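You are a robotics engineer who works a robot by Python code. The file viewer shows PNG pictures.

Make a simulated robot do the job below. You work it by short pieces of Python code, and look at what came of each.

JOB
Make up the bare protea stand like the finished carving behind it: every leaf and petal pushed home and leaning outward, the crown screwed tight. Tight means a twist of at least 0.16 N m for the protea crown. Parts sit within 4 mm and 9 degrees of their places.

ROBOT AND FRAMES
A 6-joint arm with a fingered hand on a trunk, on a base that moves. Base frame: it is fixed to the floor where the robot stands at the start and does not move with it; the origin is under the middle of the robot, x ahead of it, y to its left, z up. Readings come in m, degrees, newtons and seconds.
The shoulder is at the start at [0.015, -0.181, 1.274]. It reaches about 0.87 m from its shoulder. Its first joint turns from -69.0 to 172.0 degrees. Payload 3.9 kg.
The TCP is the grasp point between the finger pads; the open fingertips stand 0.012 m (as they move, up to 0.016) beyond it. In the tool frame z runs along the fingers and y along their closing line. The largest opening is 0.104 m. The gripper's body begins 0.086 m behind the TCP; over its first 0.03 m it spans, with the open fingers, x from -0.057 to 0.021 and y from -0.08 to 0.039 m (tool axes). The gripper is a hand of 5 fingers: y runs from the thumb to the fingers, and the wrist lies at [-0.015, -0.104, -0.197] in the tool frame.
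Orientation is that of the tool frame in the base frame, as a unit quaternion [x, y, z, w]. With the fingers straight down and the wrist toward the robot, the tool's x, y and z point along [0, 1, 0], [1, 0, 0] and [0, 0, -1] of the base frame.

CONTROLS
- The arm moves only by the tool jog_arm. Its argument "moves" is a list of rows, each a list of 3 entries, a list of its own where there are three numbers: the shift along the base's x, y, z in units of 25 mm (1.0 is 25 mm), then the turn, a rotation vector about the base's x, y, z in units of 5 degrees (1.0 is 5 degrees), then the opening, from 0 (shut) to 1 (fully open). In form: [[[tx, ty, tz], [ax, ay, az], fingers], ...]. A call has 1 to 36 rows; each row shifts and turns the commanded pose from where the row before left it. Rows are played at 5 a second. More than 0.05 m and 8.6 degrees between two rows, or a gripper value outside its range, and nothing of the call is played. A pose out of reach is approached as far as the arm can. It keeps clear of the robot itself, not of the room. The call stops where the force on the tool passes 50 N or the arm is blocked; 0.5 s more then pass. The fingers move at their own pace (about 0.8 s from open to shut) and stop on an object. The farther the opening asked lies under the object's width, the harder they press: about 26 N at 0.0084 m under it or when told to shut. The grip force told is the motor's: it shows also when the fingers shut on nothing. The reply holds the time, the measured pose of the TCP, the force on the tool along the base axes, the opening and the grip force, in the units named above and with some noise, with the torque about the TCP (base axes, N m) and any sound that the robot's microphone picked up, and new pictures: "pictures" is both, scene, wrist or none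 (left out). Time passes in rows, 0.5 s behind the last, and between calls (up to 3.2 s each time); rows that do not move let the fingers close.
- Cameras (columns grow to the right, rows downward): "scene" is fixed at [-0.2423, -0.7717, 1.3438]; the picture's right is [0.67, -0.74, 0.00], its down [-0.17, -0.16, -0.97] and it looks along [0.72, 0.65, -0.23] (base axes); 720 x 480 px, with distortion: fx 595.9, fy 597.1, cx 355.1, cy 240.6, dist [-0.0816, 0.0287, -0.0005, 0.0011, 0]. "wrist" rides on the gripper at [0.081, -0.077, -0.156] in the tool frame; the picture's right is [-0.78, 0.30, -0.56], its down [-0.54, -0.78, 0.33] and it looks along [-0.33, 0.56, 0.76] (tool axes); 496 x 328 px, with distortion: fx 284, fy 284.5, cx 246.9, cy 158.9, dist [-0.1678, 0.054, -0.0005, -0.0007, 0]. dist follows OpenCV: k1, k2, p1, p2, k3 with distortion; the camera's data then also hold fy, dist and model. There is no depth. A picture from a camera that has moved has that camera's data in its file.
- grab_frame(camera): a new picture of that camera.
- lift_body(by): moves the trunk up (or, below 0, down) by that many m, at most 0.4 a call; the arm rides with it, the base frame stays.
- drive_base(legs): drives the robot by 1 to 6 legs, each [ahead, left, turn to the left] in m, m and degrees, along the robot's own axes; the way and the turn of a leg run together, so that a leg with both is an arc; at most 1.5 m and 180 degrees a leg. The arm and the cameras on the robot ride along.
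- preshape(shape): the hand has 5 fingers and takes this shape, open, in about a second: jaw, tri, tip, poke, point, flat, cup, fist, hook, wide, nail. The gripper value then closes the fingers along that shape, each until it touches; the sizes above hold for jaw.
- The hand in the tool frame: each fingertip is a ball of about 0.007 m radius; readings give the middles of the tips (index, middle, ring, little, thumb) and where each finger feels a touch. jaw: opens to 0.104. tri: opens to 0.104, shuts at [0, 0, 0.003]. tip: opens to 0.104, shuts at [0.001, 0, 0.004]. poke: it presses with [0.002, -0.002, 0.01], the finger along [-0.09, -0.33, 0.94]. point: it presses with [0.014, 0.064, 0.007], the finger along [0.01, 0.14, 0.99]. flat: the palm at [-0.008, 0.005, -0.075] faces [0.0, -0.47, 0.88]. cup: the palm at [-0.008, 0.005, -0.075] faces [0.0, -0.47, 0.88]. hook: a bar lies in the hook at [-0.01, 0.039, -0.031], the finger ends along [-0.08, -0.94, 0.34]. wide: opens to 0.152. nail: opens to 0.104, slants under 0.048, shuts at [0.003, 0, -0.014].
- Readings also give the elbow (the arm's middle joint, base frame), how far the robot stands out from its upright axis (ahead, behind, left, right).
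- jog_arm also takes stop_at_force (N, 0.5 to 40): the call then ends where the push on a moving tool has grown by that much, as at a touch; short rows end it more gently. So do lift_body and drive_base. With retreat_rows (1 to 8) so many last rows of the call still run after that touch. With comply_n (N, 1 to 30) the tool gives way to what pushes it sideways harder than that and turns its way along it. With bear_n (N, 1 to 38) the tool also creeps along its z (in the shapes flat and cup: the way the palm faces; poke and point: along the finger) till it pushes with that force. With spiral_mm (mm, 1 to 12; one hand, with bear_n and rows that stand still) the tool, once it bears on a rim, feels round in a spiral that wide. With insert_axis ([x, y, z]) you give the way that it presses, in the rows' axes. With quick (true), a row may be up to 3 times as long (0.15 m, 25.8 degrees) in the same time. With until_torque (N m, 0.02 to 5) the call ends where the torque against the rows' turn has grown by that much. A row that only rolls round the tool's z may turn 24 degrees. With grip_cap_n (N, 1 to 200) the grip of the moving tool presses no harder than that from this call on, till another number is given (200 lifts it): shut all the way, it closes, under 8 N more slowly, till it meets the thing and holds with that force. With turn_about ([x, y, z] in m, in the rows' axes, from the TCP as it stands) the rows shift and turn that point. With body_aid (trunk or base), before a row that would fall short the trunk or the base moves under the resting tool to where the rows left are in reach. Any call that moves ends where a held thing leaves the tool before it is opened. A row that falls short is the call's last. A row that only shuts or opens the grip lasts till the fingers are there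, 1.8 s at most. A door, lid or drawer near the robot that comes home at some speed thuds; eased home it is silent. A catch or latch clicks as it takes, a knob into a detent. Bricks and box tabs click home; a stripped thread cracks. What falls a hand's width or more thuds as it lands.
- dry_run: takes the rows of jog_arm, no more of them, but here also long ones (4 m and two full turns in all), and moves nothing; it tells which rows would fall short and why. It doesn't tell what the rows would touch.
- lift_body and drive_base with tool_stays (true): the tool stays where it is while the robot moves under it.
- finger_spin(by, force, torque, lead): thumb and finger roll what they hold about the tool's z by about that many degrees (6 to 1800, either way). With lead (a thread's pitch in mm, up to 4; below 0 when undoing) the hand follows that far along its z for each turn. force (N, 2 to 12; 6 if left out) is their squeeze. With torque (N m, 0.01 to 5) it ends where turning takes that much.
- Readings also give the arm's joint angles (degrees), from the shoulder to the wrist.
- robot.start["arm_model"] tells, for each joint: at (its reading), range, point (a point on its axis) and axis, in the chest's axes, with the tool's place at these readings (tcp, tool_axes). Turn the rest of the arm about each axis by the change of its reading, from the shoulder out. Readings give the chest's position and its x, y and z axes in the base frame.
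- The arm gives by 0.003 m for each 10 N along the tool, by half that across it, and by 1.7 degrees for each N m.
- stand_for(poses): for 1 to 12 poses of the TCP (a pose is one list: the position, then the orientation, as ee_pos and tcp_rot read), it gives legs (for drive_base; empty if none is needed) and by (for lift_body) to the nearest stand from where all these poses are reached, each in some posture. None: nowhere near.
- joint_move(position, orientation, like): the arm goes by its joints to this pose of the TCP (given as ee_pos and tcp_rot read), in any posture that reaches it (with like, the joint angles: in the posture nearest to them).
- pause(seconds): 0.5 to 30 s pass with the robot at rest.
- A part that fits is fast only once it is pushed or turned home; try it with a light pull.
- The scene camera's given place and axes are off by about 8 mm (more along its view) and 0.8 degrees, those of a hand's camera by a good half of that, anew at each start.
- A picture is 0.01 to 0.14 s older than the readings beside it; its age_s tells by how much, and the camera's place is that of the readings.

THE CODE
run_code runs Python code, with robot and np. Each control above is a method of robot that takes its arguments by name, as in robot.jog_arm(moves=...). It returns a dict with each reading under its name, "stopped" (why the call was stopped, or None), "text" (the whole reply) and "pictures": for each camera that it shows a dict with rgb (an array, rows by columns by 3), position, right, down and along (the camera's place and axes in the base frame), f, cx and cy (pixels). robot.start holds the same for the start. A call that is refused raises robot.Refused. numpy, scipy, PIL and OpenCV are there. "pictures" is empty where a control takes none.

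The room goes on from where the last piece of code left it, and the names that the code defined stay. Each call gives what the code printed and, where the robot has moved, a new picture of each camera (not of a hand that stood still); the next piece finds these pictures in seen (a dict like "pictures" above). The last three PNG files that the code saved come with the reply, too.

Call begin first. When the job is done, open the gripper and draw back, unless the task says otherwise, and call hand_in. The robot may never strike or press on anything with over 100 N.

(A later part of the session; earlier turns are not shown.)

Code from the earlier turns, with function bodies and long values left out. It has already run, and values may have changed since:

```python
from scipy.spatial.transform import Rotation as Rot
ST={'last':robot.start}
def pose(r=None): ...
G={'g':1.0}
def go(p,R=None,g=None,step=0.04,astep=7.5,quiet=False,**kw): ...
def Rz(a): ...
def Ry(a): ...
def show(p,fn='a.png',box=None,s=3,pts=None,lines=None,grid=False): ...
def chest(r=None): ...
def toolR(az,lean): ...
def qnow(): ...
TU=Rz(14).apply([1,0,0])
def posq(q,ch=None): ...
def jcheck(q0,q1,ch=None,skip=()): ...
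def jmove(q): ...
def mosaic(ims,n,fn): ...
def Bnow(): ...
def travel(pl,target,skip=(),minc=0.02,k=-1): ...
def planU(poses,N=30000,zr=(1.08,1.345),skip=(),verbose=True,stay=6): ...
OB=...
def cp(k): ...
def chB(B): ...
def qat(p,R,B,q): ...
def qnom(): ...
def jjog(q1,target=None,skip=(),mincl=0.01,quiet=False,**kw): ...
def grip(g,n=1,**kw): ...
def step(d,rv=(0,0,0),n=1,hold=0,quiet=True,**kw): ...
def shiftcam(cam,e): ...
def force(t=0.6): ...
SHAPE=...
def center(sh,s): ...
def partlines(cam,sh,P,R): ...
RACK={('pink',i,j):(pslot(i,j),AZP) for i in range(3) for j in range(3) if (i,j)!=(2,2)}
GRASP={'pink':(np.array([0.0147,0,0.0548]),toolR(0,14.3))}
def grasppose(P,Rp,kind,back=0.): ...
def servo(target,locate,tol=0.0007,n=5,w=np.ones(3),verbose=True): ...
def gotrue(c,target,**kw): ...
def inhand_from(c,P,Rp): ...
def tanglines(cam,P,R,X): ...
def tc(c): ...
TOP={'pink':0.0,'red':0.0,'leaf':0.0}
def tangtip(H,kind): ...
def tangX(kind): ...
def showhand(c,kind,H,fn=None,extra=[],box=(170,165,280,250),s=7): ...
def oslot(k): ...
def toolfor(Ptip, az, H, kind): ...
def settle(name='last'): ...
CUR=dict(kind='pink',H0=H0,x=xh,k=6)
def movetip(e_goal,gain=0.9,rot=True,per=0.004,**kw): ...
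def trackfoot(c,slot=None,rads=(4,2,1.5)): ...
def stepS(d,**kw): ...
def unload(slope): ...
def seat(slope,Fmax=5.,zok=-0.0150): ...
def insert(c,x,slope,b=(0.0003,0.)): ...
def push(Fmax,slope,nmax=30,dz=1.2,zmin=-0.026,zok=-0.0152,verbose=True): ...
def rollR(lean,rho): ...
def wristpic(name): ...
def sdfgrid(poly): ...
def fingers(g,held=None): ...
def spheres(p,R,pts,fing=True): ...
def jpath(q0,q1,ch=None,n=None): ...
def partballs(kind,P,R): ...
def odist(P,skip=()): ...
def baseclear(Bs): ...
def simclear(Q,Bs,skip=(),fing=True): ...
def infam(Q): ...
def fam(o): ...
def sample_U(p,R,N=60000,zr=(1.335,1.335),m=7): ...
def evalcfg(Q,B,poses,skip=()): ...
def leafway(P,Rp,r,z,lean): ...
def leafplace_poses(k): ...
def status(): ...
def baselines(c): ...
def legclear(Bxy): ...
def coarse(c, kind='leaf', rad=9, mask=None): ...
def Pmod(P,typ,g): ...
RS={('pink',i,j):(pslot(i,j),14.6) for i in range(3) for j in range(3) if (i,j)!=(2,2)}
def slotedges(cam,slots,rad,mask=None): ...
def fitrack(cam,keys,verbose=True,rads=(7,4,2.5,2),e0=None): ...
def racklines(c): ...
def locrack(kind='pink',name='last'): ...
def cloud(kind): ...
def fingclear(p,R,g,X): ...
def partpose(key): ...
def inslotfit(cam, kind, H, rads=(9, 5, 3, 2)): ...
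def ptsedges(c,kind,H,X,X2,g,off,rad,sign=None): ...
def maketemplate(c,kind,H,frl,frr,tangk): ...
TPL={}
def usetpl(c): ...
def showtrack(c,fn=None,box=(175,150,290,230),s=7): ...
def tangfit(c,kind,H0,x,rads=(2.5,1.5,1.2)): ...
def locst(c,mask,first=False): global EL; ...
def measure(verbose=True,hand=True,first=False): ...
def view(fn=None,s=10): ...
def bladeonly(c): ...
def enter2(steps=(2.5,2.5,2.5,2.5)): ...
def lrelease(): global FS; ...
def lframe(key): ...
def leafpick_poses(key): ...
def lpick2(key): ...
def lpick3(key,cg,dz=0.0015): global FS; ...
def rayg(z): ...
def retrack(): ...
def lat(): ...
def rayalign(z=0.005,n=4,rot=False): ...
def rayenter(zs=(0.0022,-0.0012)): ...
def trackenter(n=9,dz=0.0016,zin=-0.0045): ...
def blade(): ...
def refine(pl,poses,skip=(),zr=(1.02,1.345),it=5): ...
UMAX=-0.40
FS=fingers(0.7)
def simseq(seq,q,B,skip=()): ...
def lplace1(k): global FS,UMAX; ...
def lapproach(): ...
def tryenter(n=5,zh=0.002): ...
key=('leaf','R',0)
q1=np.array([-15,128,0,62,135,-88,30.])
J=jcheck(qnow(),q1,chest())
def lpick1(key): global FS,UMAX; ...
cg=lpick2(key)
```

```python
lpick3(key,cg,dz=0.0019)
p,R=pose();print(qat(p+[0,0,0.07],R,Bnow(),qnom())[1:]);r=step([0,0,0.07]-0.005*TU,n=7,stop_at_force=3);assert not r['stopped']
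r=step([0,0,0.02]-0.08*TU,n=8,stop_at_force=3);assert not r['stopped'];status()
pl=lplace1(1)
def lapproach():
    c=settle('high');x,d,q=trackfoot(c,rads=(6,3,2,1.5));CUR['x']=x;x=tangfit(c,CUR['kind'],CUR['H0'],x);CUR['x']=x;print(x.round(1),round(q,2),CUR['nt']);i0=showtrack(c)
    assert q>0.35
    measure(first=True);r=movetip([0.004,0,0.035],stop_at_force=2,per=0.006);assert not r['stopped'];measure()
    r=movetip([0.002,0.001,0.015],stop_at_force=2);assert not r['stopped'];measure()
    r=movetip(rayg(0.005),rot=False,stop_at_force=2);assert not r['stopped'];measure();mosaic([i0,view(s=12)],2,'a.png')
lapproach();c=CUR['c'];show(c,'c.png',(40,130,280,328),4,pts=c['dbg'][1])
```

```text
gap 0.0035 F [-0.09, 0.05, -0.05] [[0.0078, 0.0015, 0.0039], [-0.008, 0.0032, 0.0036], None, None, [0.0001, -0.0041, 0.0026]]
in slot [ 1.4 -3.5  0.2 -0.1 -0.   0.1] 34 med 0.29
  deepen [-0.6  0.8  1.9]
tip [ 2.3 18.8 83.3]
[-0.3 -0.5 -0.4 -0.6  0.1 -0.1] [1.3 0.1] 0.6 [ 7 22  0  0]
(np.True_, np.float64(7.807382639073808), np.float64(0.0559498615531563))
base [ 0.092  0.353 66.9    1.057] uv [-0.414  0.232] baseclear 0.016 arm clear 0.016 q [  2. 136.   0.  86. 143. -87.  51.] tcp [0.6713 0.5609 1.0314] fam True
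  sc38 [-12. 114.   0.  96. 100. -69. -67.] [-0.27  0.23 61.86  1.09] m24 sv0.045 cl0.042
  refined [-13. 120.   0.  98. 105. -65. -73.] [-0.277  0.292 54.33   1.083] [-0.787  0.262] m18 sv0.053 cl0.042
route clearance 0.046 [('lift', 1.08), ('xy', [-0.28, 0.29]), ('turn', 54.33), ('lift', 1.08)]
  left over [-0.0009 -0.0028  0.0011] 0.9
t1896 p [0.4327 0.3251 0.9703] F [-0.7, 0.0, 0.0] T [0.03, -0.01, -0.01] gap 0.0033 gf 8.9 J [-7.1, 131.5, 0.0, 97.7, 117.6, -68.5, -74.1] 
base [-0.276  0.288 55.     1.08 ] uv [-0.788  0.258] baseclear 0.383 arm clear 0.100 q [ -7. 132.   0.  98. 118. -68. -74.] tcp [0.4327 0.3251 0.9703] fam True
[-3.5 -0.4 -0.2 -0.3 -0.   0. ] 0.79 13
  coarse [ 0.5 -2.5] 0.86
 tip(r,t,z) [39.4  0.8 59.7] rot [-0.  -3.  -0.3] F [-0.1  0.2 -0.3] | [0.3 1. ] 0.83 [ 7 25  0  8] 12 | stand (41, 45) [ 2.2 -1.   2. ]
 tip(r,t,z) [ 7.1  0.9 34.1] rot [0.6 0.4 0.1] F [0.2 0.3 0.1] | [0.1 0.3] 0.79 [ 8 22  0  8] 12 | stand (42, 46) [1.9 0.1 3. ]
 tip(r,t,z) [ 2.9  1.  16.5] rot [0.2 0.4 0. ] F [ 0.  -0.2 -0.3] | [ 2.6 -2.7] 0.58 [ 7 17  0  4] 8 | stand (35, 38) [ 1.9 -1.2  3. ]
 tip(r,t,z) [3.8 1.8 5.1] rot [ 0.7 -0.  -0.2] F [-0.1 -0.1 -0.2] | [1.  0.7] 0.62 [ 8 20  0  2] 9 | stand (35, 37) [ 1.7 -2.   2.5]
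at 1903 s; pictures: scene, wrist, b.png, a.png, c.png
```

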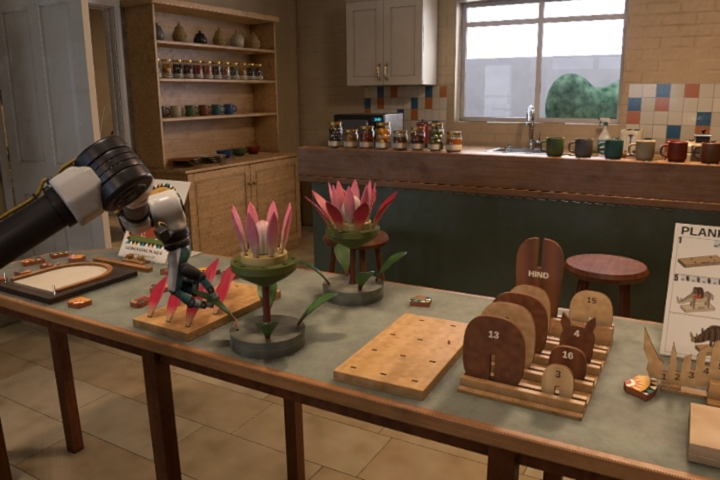

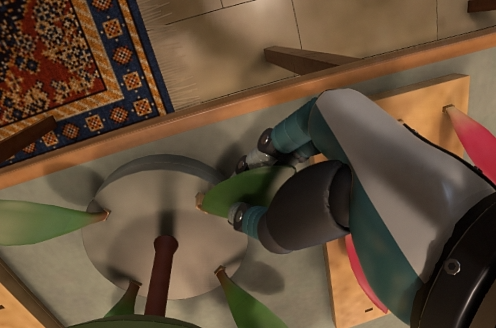

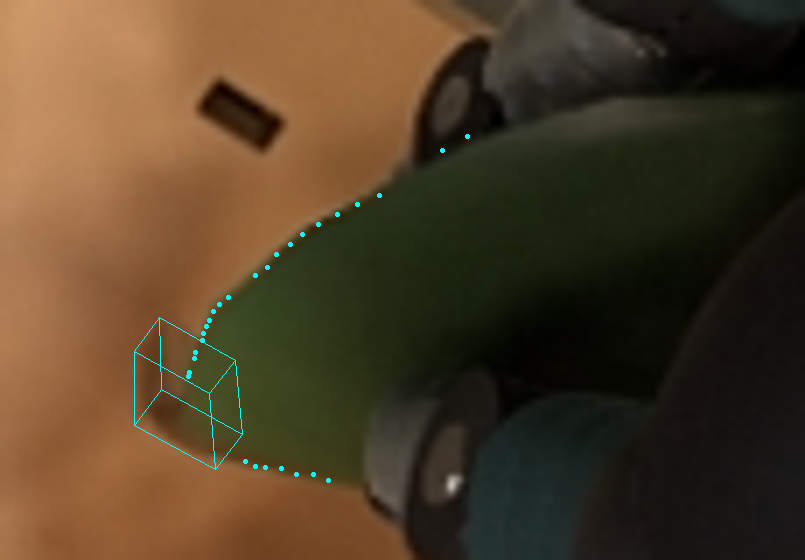

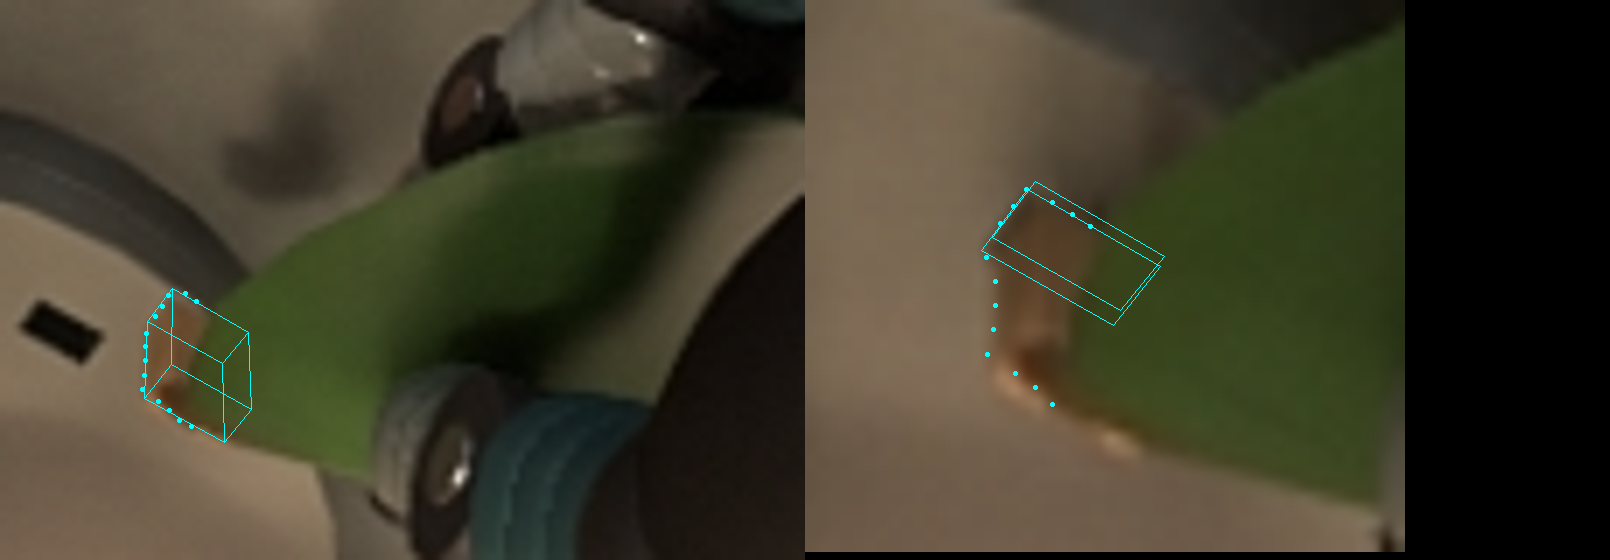

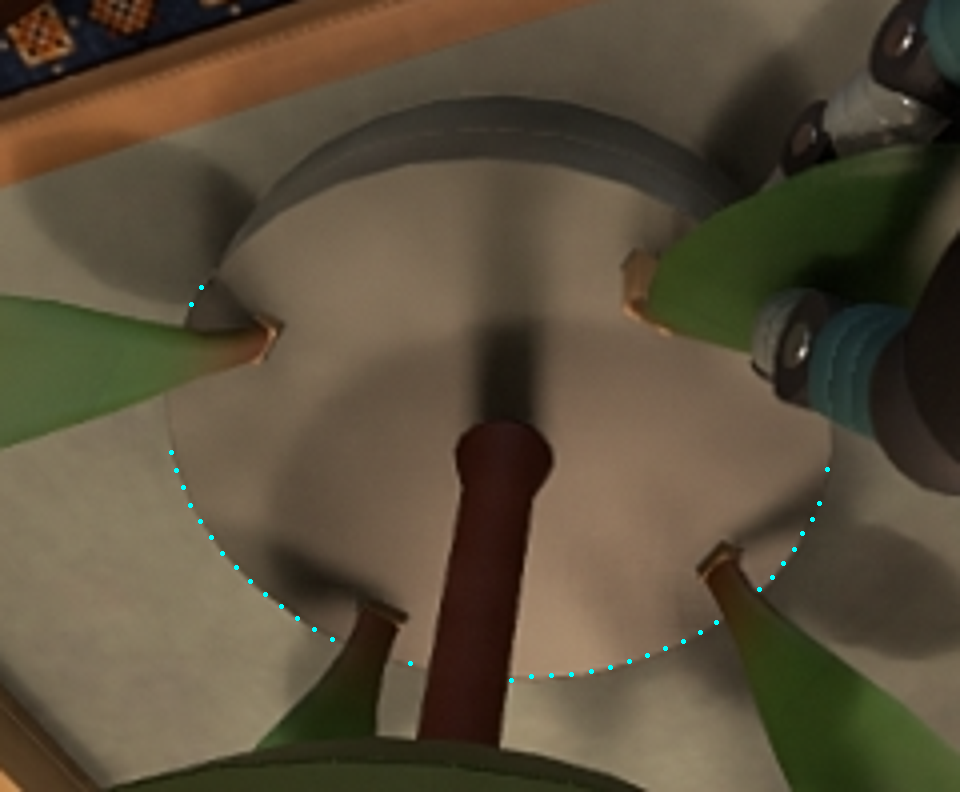

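```python
ok=tryenter(3);print(ok)
if ok and seat(0.65,Fmax=4.5): print(lrelease())
```

```text
tip(r,t,z) [0.9 0.5 0.6] rot [-0.1  0.   0.1] F [ 0.3 -0.4 -0.2] | [0.6 0.5] 0.58 [ 8 18  0  2] 12 | stand (38, 40) [ 1.9 -1.1  2.1]
 tip(r,t,z) [-0.4 -0.9 -2.7] rot [0.  0.1 0. ] F [-0.  -0.3  0.3] | [0. 0.] 1.00 [ 8 18  0  2] 12 | stand (36, 40) [ 1.4 -0.3  2.3]
  try 0 
 tip(r,t,z) [ 0.7  0.3 -7.1] rot [-0.   0.1  0.2] F [-0.  -0.2 -0.3] | [0. 0.] 1.00 [ 8 18  0  2] 12 | stand (35, 40) [ 2.5 -0.8  2.6]
True
[[ -0.    0.1   0.4   0.1   0.4   1.2   1.3   1.1]
 [  0.2  -0.4   0.2   0.1   0.    0.3   0.5   0.3]
 [ -8.2  -9.  -10.5 -11.6 -12.7 -13.2 -14.1 -14. ]
 [  0.3   0.2   0.1   0.2   1.7   1.6   2.5   3.3]
 [  0.3   0.2  -0.   -0.    0.3   0.   -0.1   0.5]
 [ -0.4  -0.1   0.   -0.3   2.    2.6   3.5   5.8]]
  seat F 5.8 z -14.0
at 1918 s; pictures: scene, wrist, b.png, a.png
```

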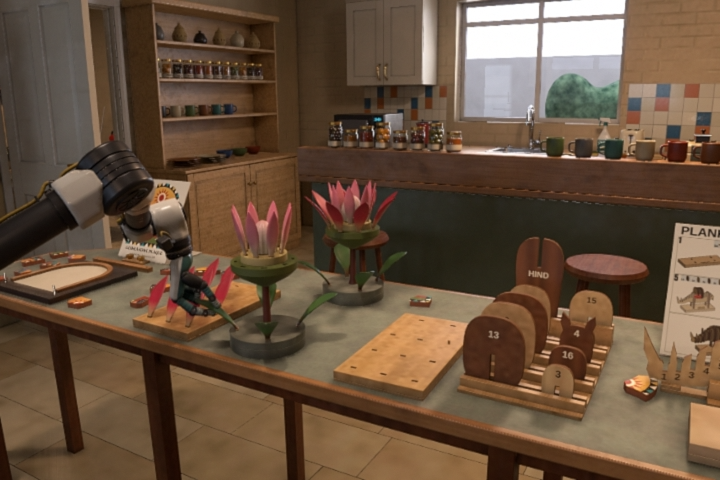

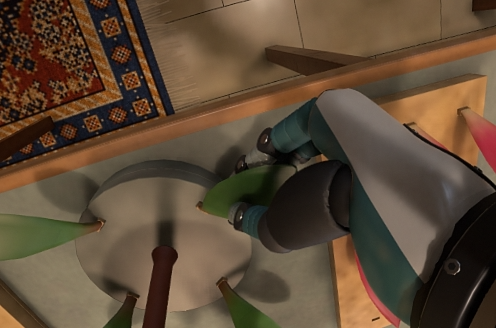

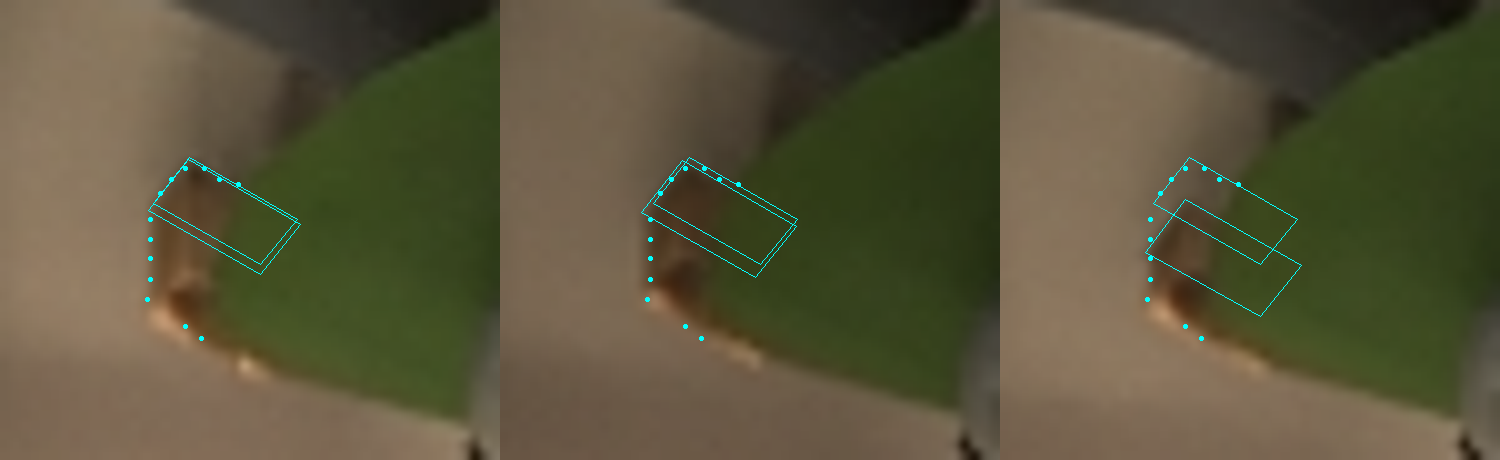

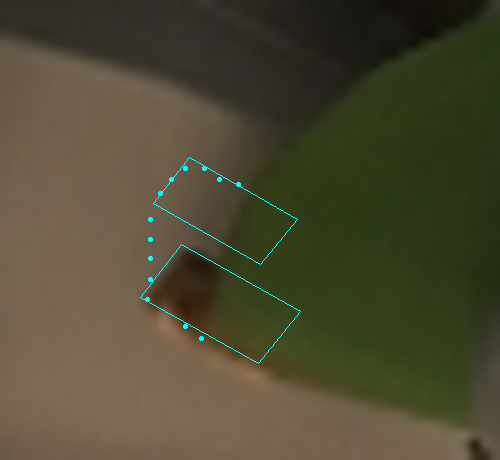

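```python
unload(0);stepS([0,0,3]);measure(hand=False);push(5,0.85,zmin=-0.0195,zok=-0.012);i1=view()
unload(0);stepS([0,0,3]);measure(hand=False);push(5,0.5,zmin=-0.0195,zok=-0.012);mosaic([i1,blade()],2,'a.png')
```

```text
tip(r,t,z) [  0.1   0.1 -10.9] rot [0.  0.  0.2] F [ 0.1 -0.2 -0.2] | [0. 0.] 1.00 [ 8 18  0  2] 12 | stand (36, 42) [ 1.1 -0.9  2.4]
[[  0.2   0.5   0.5   0.5   0.2   0.7]
 [  0.2   0.6   0.2  -0.2   0.6   0.9]
 [-10.8 -12.6 -13.5 -13.7 -13.7 -14.5]
 [ -0.3  -0.4   0.5   1.6   3.    3.7]
 [  0.2  -0.4   0.4   0.8   0.2   0. ]
 [  0.   -0.3   0.3   2.1   4.    5.4]]
 tip(r,t,z) [ -0.1   0.4 -12.1] rot [-0.   0.1  0.1] F [ 0.3 -0.2 -0.1] | [0. 0.] 1.00 [ 8 18  0  2] 12 | stand (35, 40) [ 0.8 -0.2  2.6]
[[  0.2   0.5   0.4   1.1   0.9]
 [  0.1   0.5   0.2  -0.7  -0.9]
 [-12.9 -13.9 -14.1 -15.  -15.5]
 [  0.4   0.2   1.2   2.5   3.8]
 [ -0.1   0.2   0.3   0.6   0.8]
 [ -0.4  -0.1   2.6   4.3   6.3]]
  tip [ -0.4  -0.7 -14.5] rot [ 0.2  1.4 -0.1] grip at [46.4 -1.4 52.2] F [4.  1.1 6.4] 0.63
at 1942 s; pictures: scene, wrist, a.png
```

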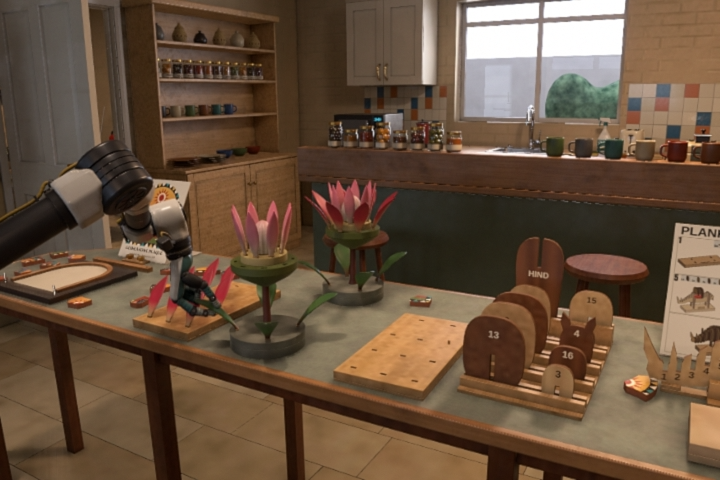

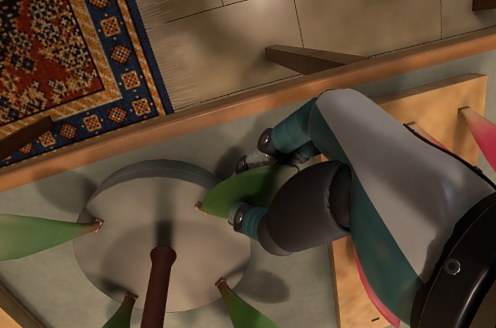

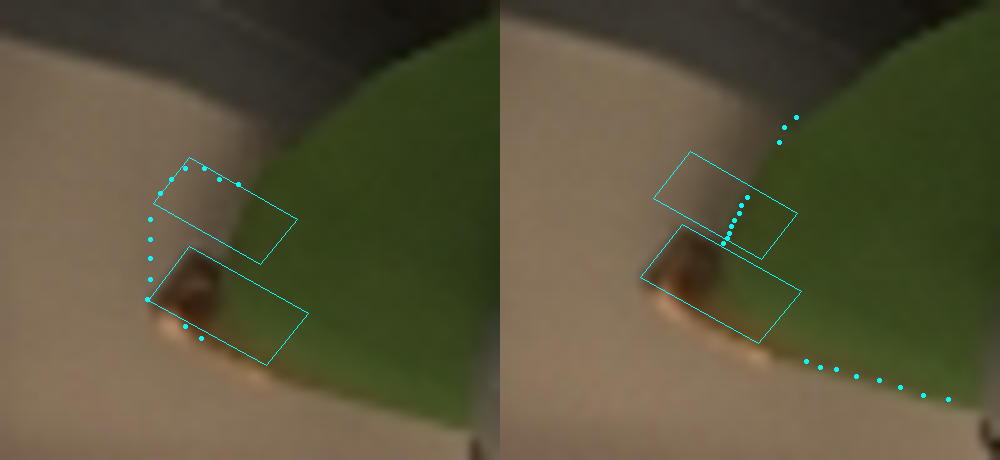

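```python
print(lrelease());step([0,0,0.04],n=3);status()
```

```text
leaf 1 offset mm/deg [ 0.1  0.5  3.3 -0.4  3.9 -1.5] [74, 81, 83] med 0.31
True
base [-0.276  0.288 55.     1.08 ] uv [-0.788  0.258] baseclear 0.383 arm clear 0.075 q [ -9. 134.   0.  82. 138. -76. -92.] tcp [0.4371 0.3239 1.0014] fam True
at 1953 s; pictures: scene, wrist, c.png
```

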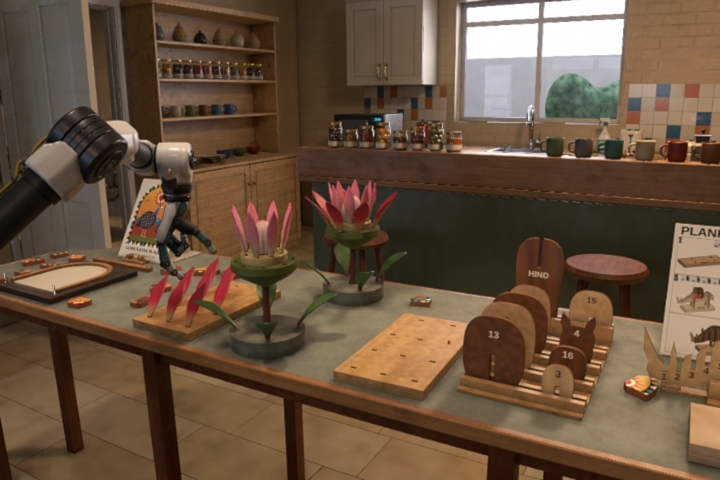

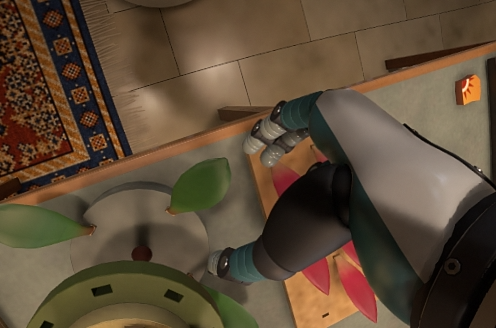

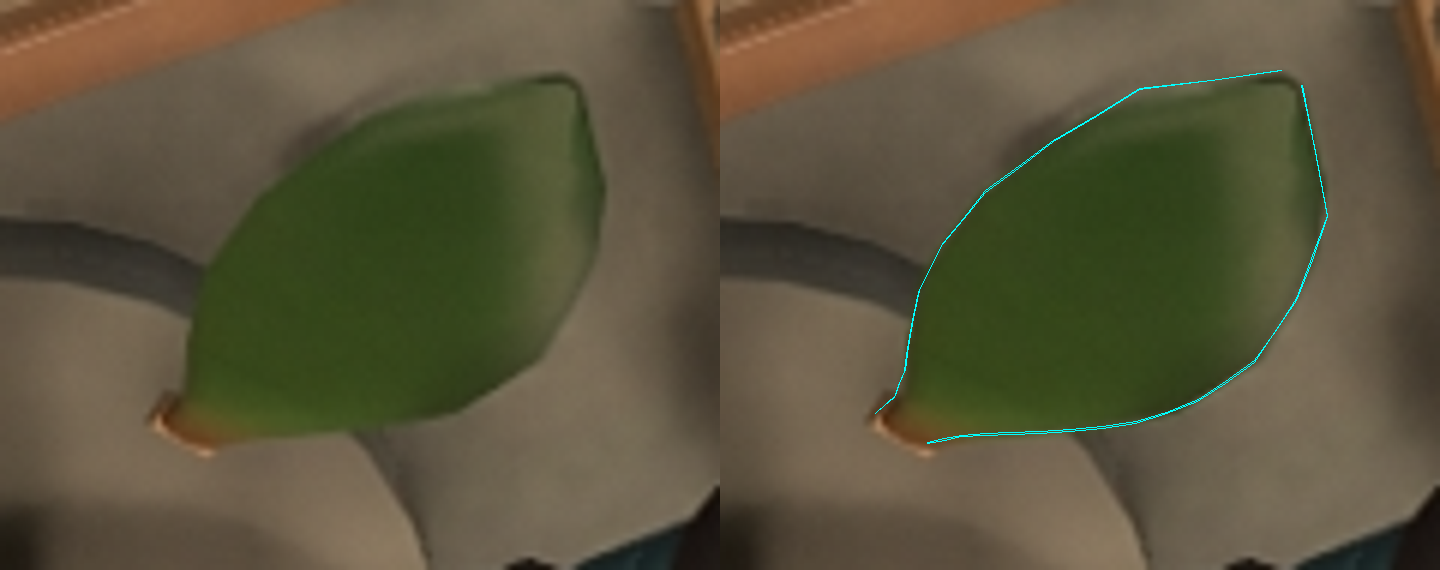

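```python
sh=SHAPE['red']
for s in np.arange(0.04,0.114,0.01): x_,z_,th=center(sh,s);print('s %.2f x %.4f z %.4f th %.0f w %.0f'%(s,x_,z_,np.degrees(th),np.interp(s/sh['L'],np.linspace(0,1,10),sh['w'])))
x_,z_,th=center(sh,0.063);GRASP['red']=(np.array([x_,0,z_]),toolR(0,np.degrees(th)-6));print(x_,z_,np.degrees(th))
def redway(P,Z,r,z,lean): return P+Z.apply([r,0,z]),Z*toolR(0,lean)
RW=[(0.068,0.150,30,0.45),(0.066,0.100,33,0.45),(0.050,0.076,36,0.35)]
gp=grasppose(np.zeros(3),Ry(2),'red');print(gp[0])
way=[(redway(np.zeros(3),Rz(0),*w[:3]),w[3]) for w in RW]+[(gp,0.28),(gp,0.03)]
own=Ry(2).apply(cloud('red'));pk=np.concatenate([Rz(a).apply(cloud('pink')+[0.0418,0,0.0197]) for a in(-22.5,22.5)])-[0.0627,0,0.0027]
nb=np.concatenate([Rz(a).apply(own+[0.0627,0,0]) for a in(-45,45)])-[0.0627,0,0];rk=np.concatenate([own+[-0.094,0,0],own+[0,0.0654,0],own+[-0.094,-0.0654,0]])
for (a,ga),(b,gb) in zip(way[:-1],way[1:]):
    out=[]
    for X in(own,pk,nb,rk):
        D=np.array([fingclear(a[0]*(1-s)+b[0]*s,Rot.from_rotvec((b[1]*a[1].inv()).as_rotvec()*s)*a[1],ga*(1-s)+gb*s,X) for s in np.linspace(0,1,7)]).min(0);out.append((int(D.min()*1000),int(D.argmin())))
    print(out)
def rpick_poses(key):
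    P,Z=lframe(key);g=grasppose(*partpose(key),'red');return [g,(g[0]+[0,0,0.05],g[1]),(g[0]+[0,0,0.13],g[1])]+[redway(P,Z,*w[:3]) for w in RW[::-1]]
def rplace_poses(k,H=None):
    S,az=oslot(k);Z=Rz(az);H=H or inv_(gp,Ry(0))
    return [toolfor(S+[0,0,-0.017],az,H,'red')]+[redway(S+[0,0,0.002],Z,*w[:3]) for w in RW[::-1]]+[toolfor(S+Z.apply(d),az,H,'red') for d in([0,0,0.03],[0.03,0,0.07])]
def inv_(g,Rp): return g[1].inv().apply(-g[0]),g[1].inv()*Rp
UMAX=-0.48;FS=fingers(0.45)
for FAMI in((1,-1),(-1,1)):
    print(FAMI)
    for key in[('red',2,0),('red',0,2)]: print(key,end='');planU(rpick_poses(key),skip=(key,),zr=(1.08,1.345),stay=0)
    for k in range(8): print(k,end='');planU(rplace_poses(k),zr=(1.1,1.345),stay=0) or print(None)
```

```text
s 0.04 x 0.0164 z 0.0370 th 32 w 18
s 0.05 x 0.0219 z 0.0453 th 35 w 20
s 0.06 x 0.0279 z 0.0533 th 39 w 20
s 0.07 x 0.0344 z 0.0609 th 42 w 18
s 0.08 x 0.0414 z 0.0681 th 46 w 16
s 0.09 x 0.0487 z 0.0748 th 49 w 13
s 0.10 x 0.0565 z 0.0811 th 53 w 8
s 0.11 x 0.0646 z 0.0870 th 56 w 2
0.029801216295472777 0.055631654539966546 39.83839259460609
[0.0341 0.     0.0578]
[(11, 6), (33, 8), (70, 8), (46, 7)]
[(10, 6), (21, 8), (53, 8), (37, 7)]
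[(8, 0), (11, 8), (39, 1), (31, 8)]
[(0, 8), (11, 8), (36, 6), (27, 7)]
(1, -1)
('red', 2, 0)  sc37 [ -47.  126.    0.   58.  -34.   59. -149.] [ 0.01  0.27 72.54  1.15] m18 sv0.064 cl0.017
('red', 0, 2)  sc40 [ -32.  121.    0.  104.  -71.   46. -106.] [ 0.04  0.19 68.85  1.19] m26 sv0.067 cl0.021
0  sc41 [-17. 115.   0.  65. -57.  79. 149.] [-0.05  0.45 42.94  1.2 ] m20 sv0.067 cl0.022
1  sc42 [ -3. 114.   0.  66. -63.  89. 121.] [-0.14  0.3  58.77  1.15] m20 sv0.067 cl0.021
2  sc44 [-26. 120.   0.  60. -49.  77.  70.] [-0.25  0.26 57.12  1.21] m21 sv0.071 cl0.022
3  sc44 [-29. 121.   0.  59. -48.  76.  13.] [-0.29  0.31 46.01  1.22] m22 sv0.071 cl0.022
4  sc43 [-23. 119.   0.  63. -53.  78. -34.] [-0.23  0.29 39.86  1.21] m20 sv0.070 cl0.022
5  sc43 [-18. 118.   0.  66. -56.  80. -71.] [-0.15  0.18 45.47  1.19] m22 sv0.070 cl0.023
6  sc42 [  -5.  117.    0.   71.  -62.   87. -112.] [-0.03  0.21 45.05  1.15] m20 sv0.074 cl0.022
7  sc42 [  -8.  116.    0.   84.  -64.   79. -136.] [ 0.05  0.16 55.12  1.19] m21 sv0.074 cl0.022
(-1, 1)
('red', 2, 0)  sc33 [-25. 121.   0.  90. 120. -57.  48.] [-0.02  0.48 59.44  1.13] m21 sv0.044 cl0.017
('red', 0, 2)  sc36 [-27. 122.   0.  90. 120. -55.  52.] [-0.16  0.26 63.83  1.14] m21 sv0.044 cl0.021
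0  sc31 [-16. 111.   0.  88. 111. -70.   7.] [-0.06  0.29 58.8   1.27] m20 sv0.035 cl0.022
1  sc33 [-12. 114.   0.  80. 117. -77. -49.] [-0.18  0.38 56.41  1.22] m19 sv0.039 cl0.021
2  sc36 [-26. 119.   0.  84. 123. -65. -91.] [-0.25  0.32 55.66  1.27] m22 sv0.044 cl0.022
3  sc36 [ -23.  121.    0.   86.  124.  -67. -141.] [-0.28  0.3  48.18  1.25] m21 sv0.045 cl0.022
4  sc34 [-20. 124.   0.  79. 127. -73. 148.] [-0.2   0.46 28.57  1.21] m19 sv0.049 cl0.022
5  sc36 [-10. 119.   0.  81. 120. -80. 121.] [-0.16  0.25 44.3   1.18] m20 sv0.047 cl0.023
6  sc35 [-17. 120.   0.  99. 116. -65. 103.] [-0.02  0.09 55.06  1.25] m21 sv0.048 cl0.022
7  sc33 [-29. 119.   0.  94. 116. -58.  57.] [ 0.01  0.18 57.34  1.3 ] m20 sv0.043 cl0.022
at 1953 s; pictures: none, as the robot has not moved
```

```python
FAMI=(-1,1);FS=fingers(0.7);r=step([0,0,0.06]-0.03*TU,n=4,stop_at_force=3);assert not r['stopped'];grip(0.45,2);FS=fingers(0.45)
B=np.array([-0.276,0.288,5,1.3]);qb=np.array([-22,122,0,95,110,-35,-40.]);qa=np.array([-22,122,0,95,110,28,-40.])
travel(dict(Q=qb[None],B=B),posq(qb,chB(B)));J=jcheck(qnow(),qa,chest());print(J['cl'].min());assert J['cl'].min()>0.12
jmove(qa);FAMI=(1,-1);qm=np.array([-22,122,0,95,-70,40,-60.]);jjog(qm,mincl=0.08);status()
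```

```text
route clearance 0.059 [('lift', 1.3), ('xy', [-0.28, 0.29]), ('turn', 5.0), ('lift', 1.3)]
  left over [ 0.0051 -0.0004 -0.    ] 1.1
t1967 p [ 0.2575 -0.2275  1.1309] F [0.7, 0.4, -1.0] T [0.0, 0.02, 0.02] gap 0.0465 gf 0.0 J [-26.9, 125.8, 0.0, 92.6, 115.9, -31.6, -43.2] 
0.31089808219174797
t1969 p [ 0.3822 -0.1666  1.3235] F [0.2, -0.3, -0.3] T [0.0, 0.02, 0.03] gap 0.0465 gf 0.1 J [-21.7, 122.1, 0.0, 95.3, 110.7, 27.7, -40.6] 
t1976 p [ 0.2588 -0.0629  1.1341] F [-0.2, 0.5, 0.3] T [-0.05, 0.0, 0.01] gap 0.0465 gf 0.1 J [-24.9, 124.5, 0.0, 93.6, -66.6, 38.5, -61.5] 
base [-0.276  0.293  4.5    1.304] uv [-0.786  0.263] baseclear 0.416 arm clear 0.361 q [-22. 122.   0.  95. -69.  40. -61.] tcp [ 0.2588 -0.0629  1.1341] fam True
at 1976 s; pictures: scene, wrist
```

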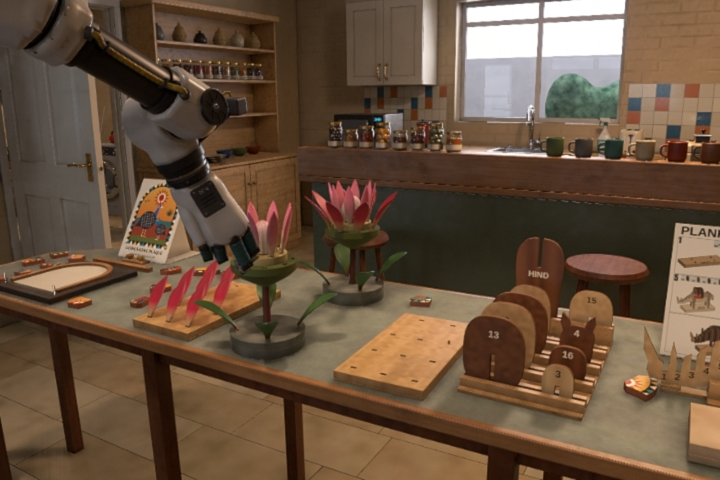

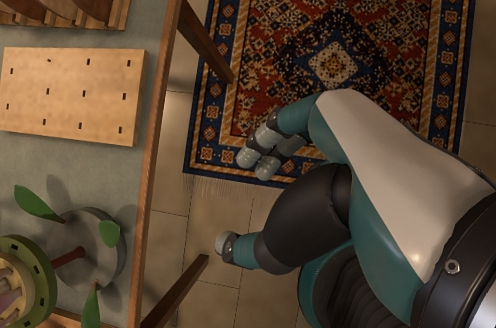

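```python
def rpick1(key):
    global FS,UMAX
    UMAX=-0.47;FS=fingers(0.45);poses=rpick_poses(key);pl=planU(poses,skip=(key,),zr=(1.08,1.345),stay=2);assert pl is not None
    grip(0.45,2);travel(pl,poses[-1],minc=0.02);return pl
def rpick2(key):
    P,Z=lframe(key);gp=grasppose(*partpose(key),'red');cs=[]
    for w in RW[1:]:
        c=locrack();cs.append(c);G['g']=w[3];r=gotrue(c,redway(P,Z,*w[:3]),stop_at_force=2.5,per=0.006);assert not r['stopped'],r['text']
    c=locrack();G['g']=0.28;r=gotrue(c,gp,stop_at_force=2.5,per=0.004);assert not r['stopped'],r['text']
    c=servo(gp,lambda:locrack(),w=np.array([.9,1,.5]),n=3);mosaic([show(k,None,(0,60,330,328),3,lines=racklines(k)) for k in(cs[0],c)],2,'a.png');print(ST['last']['mean force'],ST['last'].get('touch'));return c
key=('red',2,1);pl=rpick1(key);cg=rpick2(key);status()
```

```text
sc44 [ -37.  122.    0.   72.  -47.   56. -149.] [ 0.03  0.35 61.46  1.15] m20 sv0.074 cl0.044
route clearance 0.052 [('lift', 1.3), ('turn', 61.46), ('xy', [0.03, 0.35]), ('lift', 1.15)]
  left over [ 0.0015 -0.0063 -0.0021] 0.3
t1987 p [0.6949 0.5303 0.9762] F [0.3, -0.1, -0.5] T [-0.02, 0.01, 0.01] gap 0.0465 gf 0.0 J [-29.3, 125.2, 0.0, 65.4, -48.5, 64.2, -150.3] 
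rack fit [88, 80, 73, 73, 74] 11 [-5.2 -1.2  2.8] [ 0.09 -0.89  0.05] med 0.35
rack fit [75, 60, 80, 75] 12 [-5.3 -0.7  3.1] [ 0.05 -0.9   0.04] med 0.44
rack fit [68, 39, 78, 66] 11 [-4.4 -0.6  2.3] [ 0.16 -0.89  0.06] med 0.51
rack fit [70, 61, 72, 49] 12 [-5.2 -2.5  3.4] [ 0.2  -1.35  0.09] med 0.46
   err mm [-0.1 -1.  -1.4] deg [-0.3  0.4  0.3]
rack fit [70, 61, 74, 51] 12 [-6.  -1.2  4.4] [ 0.17 -1.48  0.02] med 0.52
   err mm [-0.6  0.4  0.2] deg [-0.3  0.5  0.2]
[-0.03, 0.23, -0.11] None
base [ 0.024  0.358 61.9    1.153] uv [-0.479  0.254] baseclear 0.094 arm clear 0.012 q [ -37.  120.    0.   71.  -48.   57. -149.] tcp [0.6618 0.5232 0.8794] fam True
at 1996 s; pictures: scene, wrist, a.png
```

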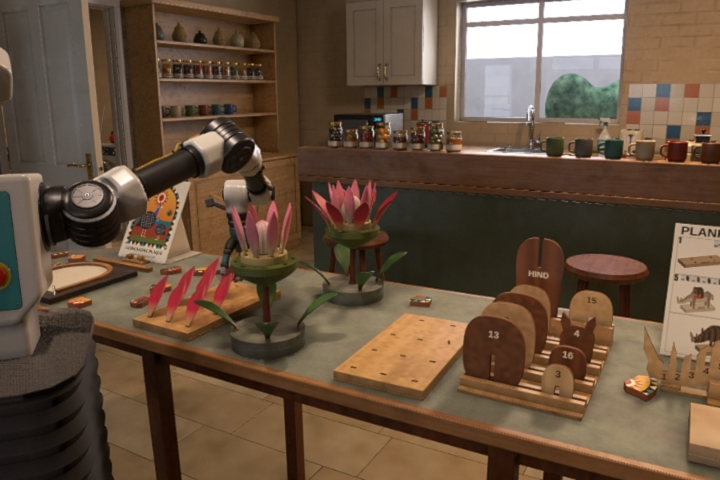

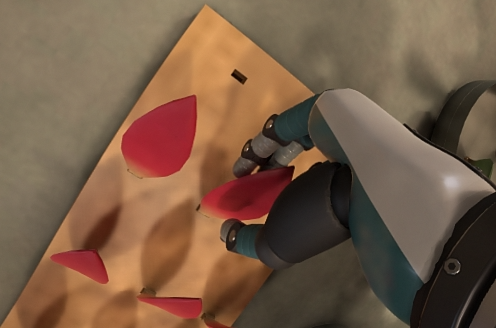

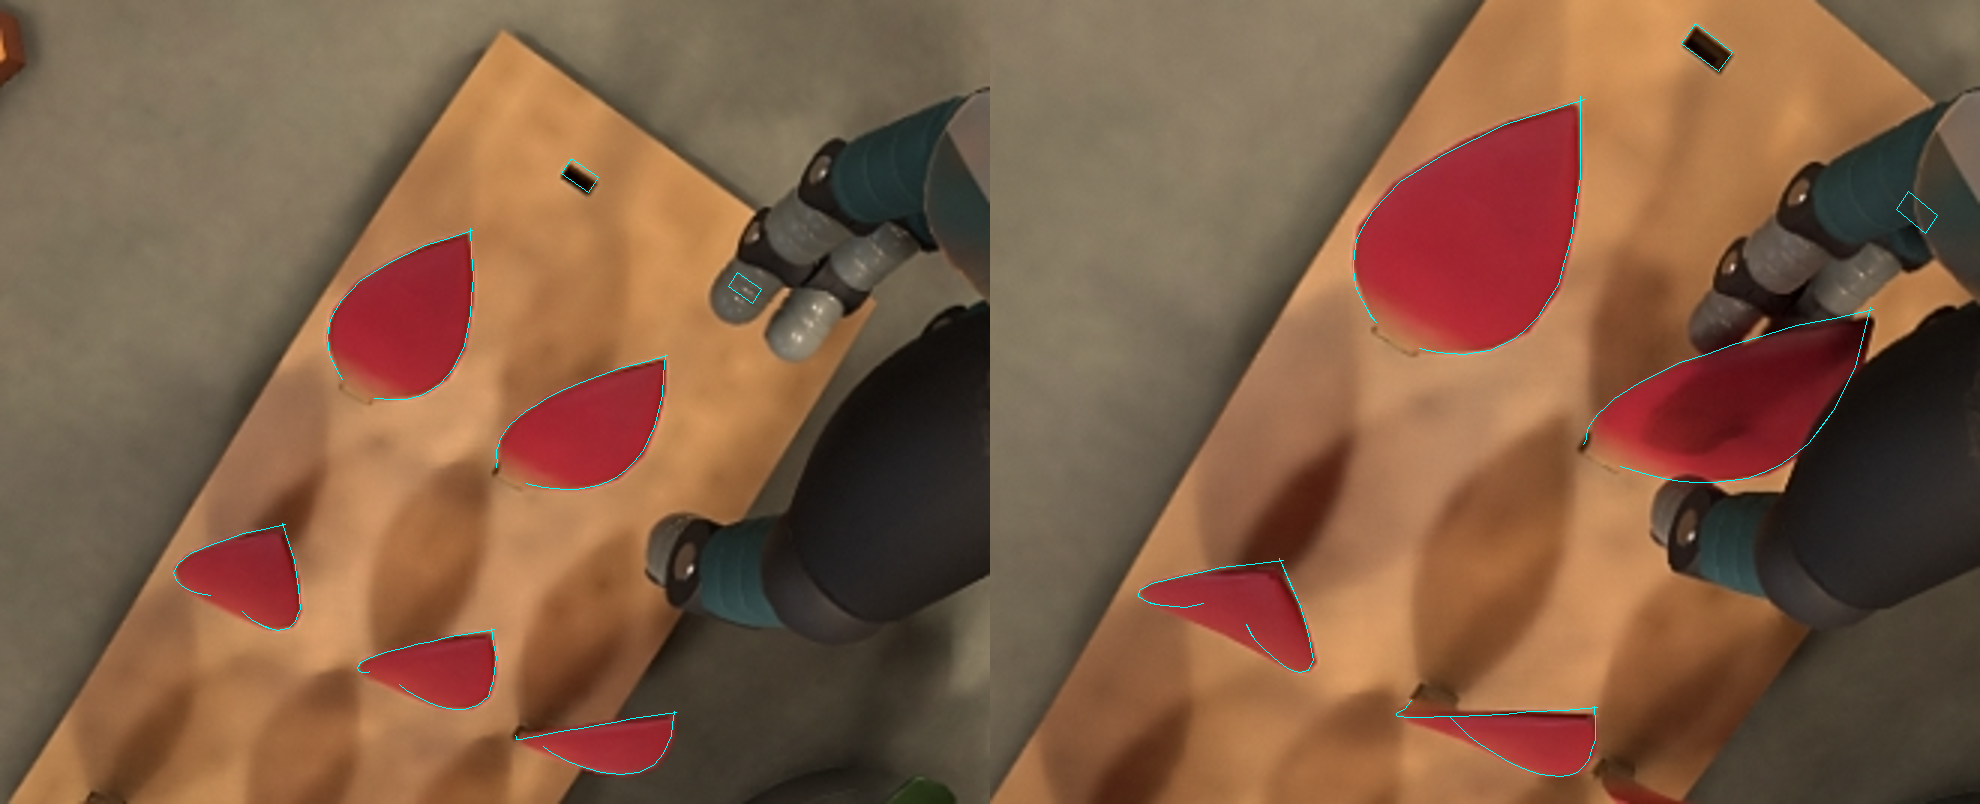

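```python
TOP['red']=0.0028
def truetool0(c):
    # the camera's turn from the arm's reading, its place so that the petal's foot stays where the fit has it
    c0=shiftcam(c,np.r_[0,0,0,-c['e'][3:]]);return c0
def rgrip(key,cg):
    P,Rp=partpose(key);c0=truetool0(cg);Q=Rot.from_rotvec(cg['e'][3:]);X=P+Rp.apply([0.01,0,0.02]);c0=shiftcam(c0,np.r_[(X-cg['position'])-Q.inv().apply(X-cg['position']),0,0,0])
    H0=inhand_from(c0,P,Rp);grip(0.12,2);r=grip(0,6,grip_cap_n=9);c=settle('rg');print('gap',ST['last']['finger_gap'],'F',ST['last']['mean force'],ST['last'].get('touch'))
    H1,E=inslotfit(tc(c),'red',H0);CUR.clear();CUR.update(kind='red',H0=H1,x=np.zeros(6),c=c);print('tip',(tangtip(H1,'red')*1000).round(1));return c,E
c,E=rgrip(key,cg);H1=CUR['H0'];i0=show(c,None,(175,155,305,240),6,lines=partlines(tc(c),SHAPE['red'],*H1)+tanglines(tc(c),*H1,tangX('red')),pts=E[:,3:5])
for i in range(3):
    r=step([0,0,0.01],n=4,stop_at_force=3.5);print(r['stopped'],force(0.5));assert not r['stopped']
RS[key]=(RACK[key][0].copy(),RACK[key][1]);RACK.pop(key);OB.pop(key);FS=fingers(0.03,('red',H1))
c=settle('rl');mosaic([i0,showhand(c,'red',H1,box=(175,155,305,240),s=6)],2,'a.png');show(c,'b.png',(180,180,240,228),16)
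```

```text
gap 0.0013 F [-0.31, 0.1, 0.27] [[0.0071, 0.003, 0.0039], [-0.0091, 0.0036, 0.0029], None, None, [-0.0004, -0.0028, 0.0028]]
in slot [ 1.8  2.6  1.8  0.2  0.1 -0.1] 27 med 0.55
tip [ 0.4 14.5 79.9]
None [ 0.06 -0.03  0.12]
None [0.25 0.18 0.03]
None [ 0.01 -0.03 -0.13]
at 2006 s; pictures: scene, wrist, a.png, b.png
```

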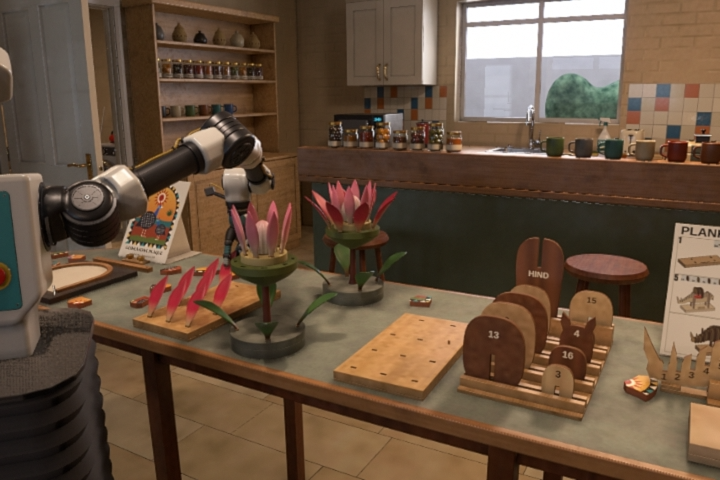

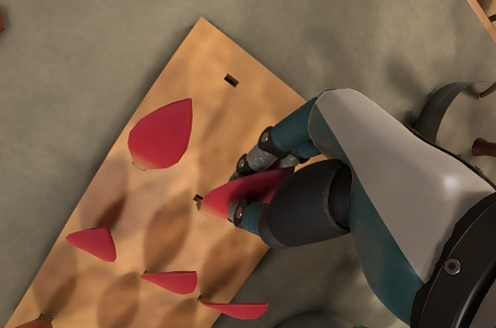

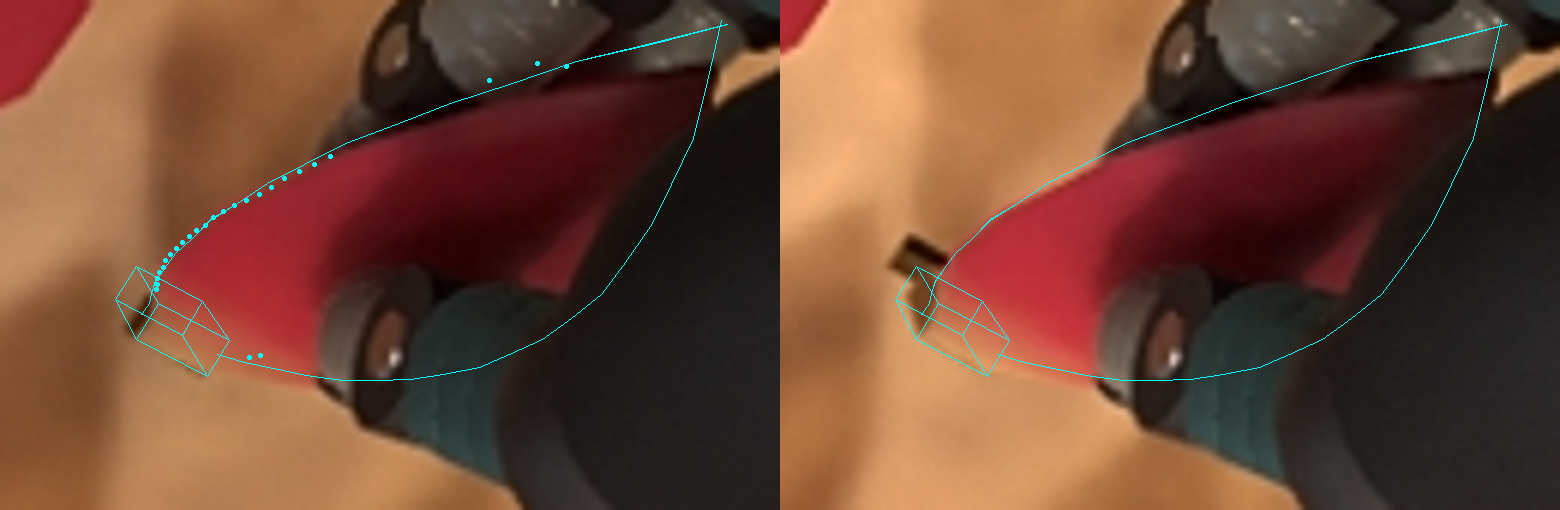

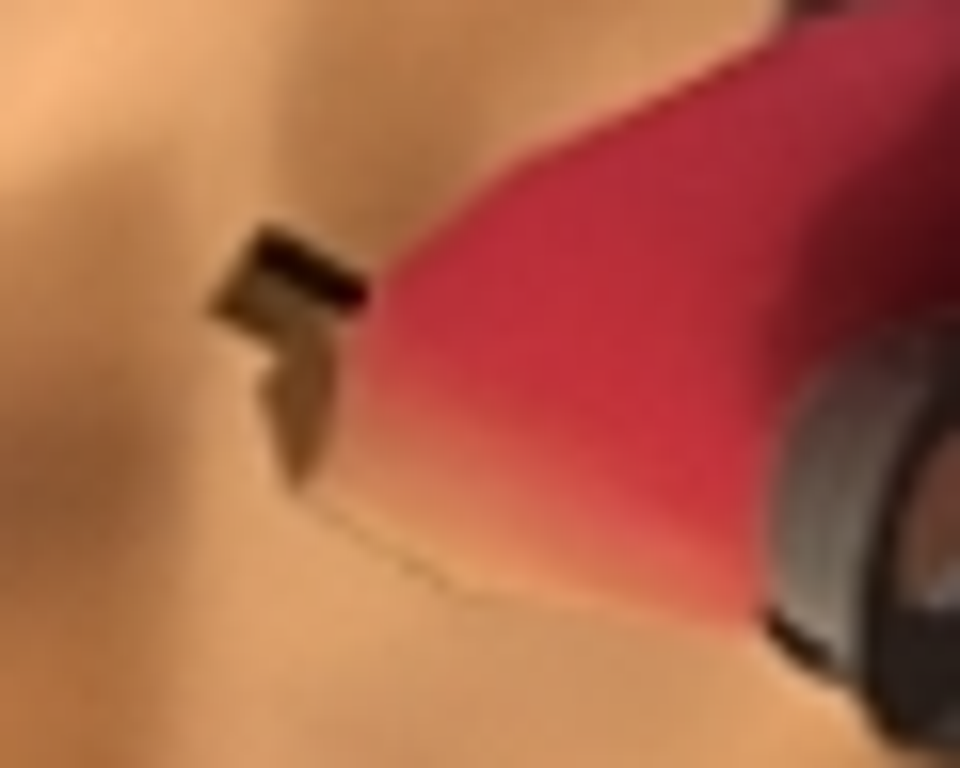

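```python
import inspect, time
c1=cp('rg');c2=cp('rl')
H=CUR['H0']
mosaic([show(c1,None,(170,130,330,240),6,grid=10),show(c2,None,(170,130,330,240),6,grid=10)],2,'a.png')
show(c2,'b.png',None,3)
print(TPL['leaf'].keys() if isinstance(TPL['leaf'],dict) else type(TPL['leaf']))
```

```text
dict_keys(['X', 'X2', 'g', 'off', 'sign', 'E'])
at 2006 s; pictures: a.png, b.png
```

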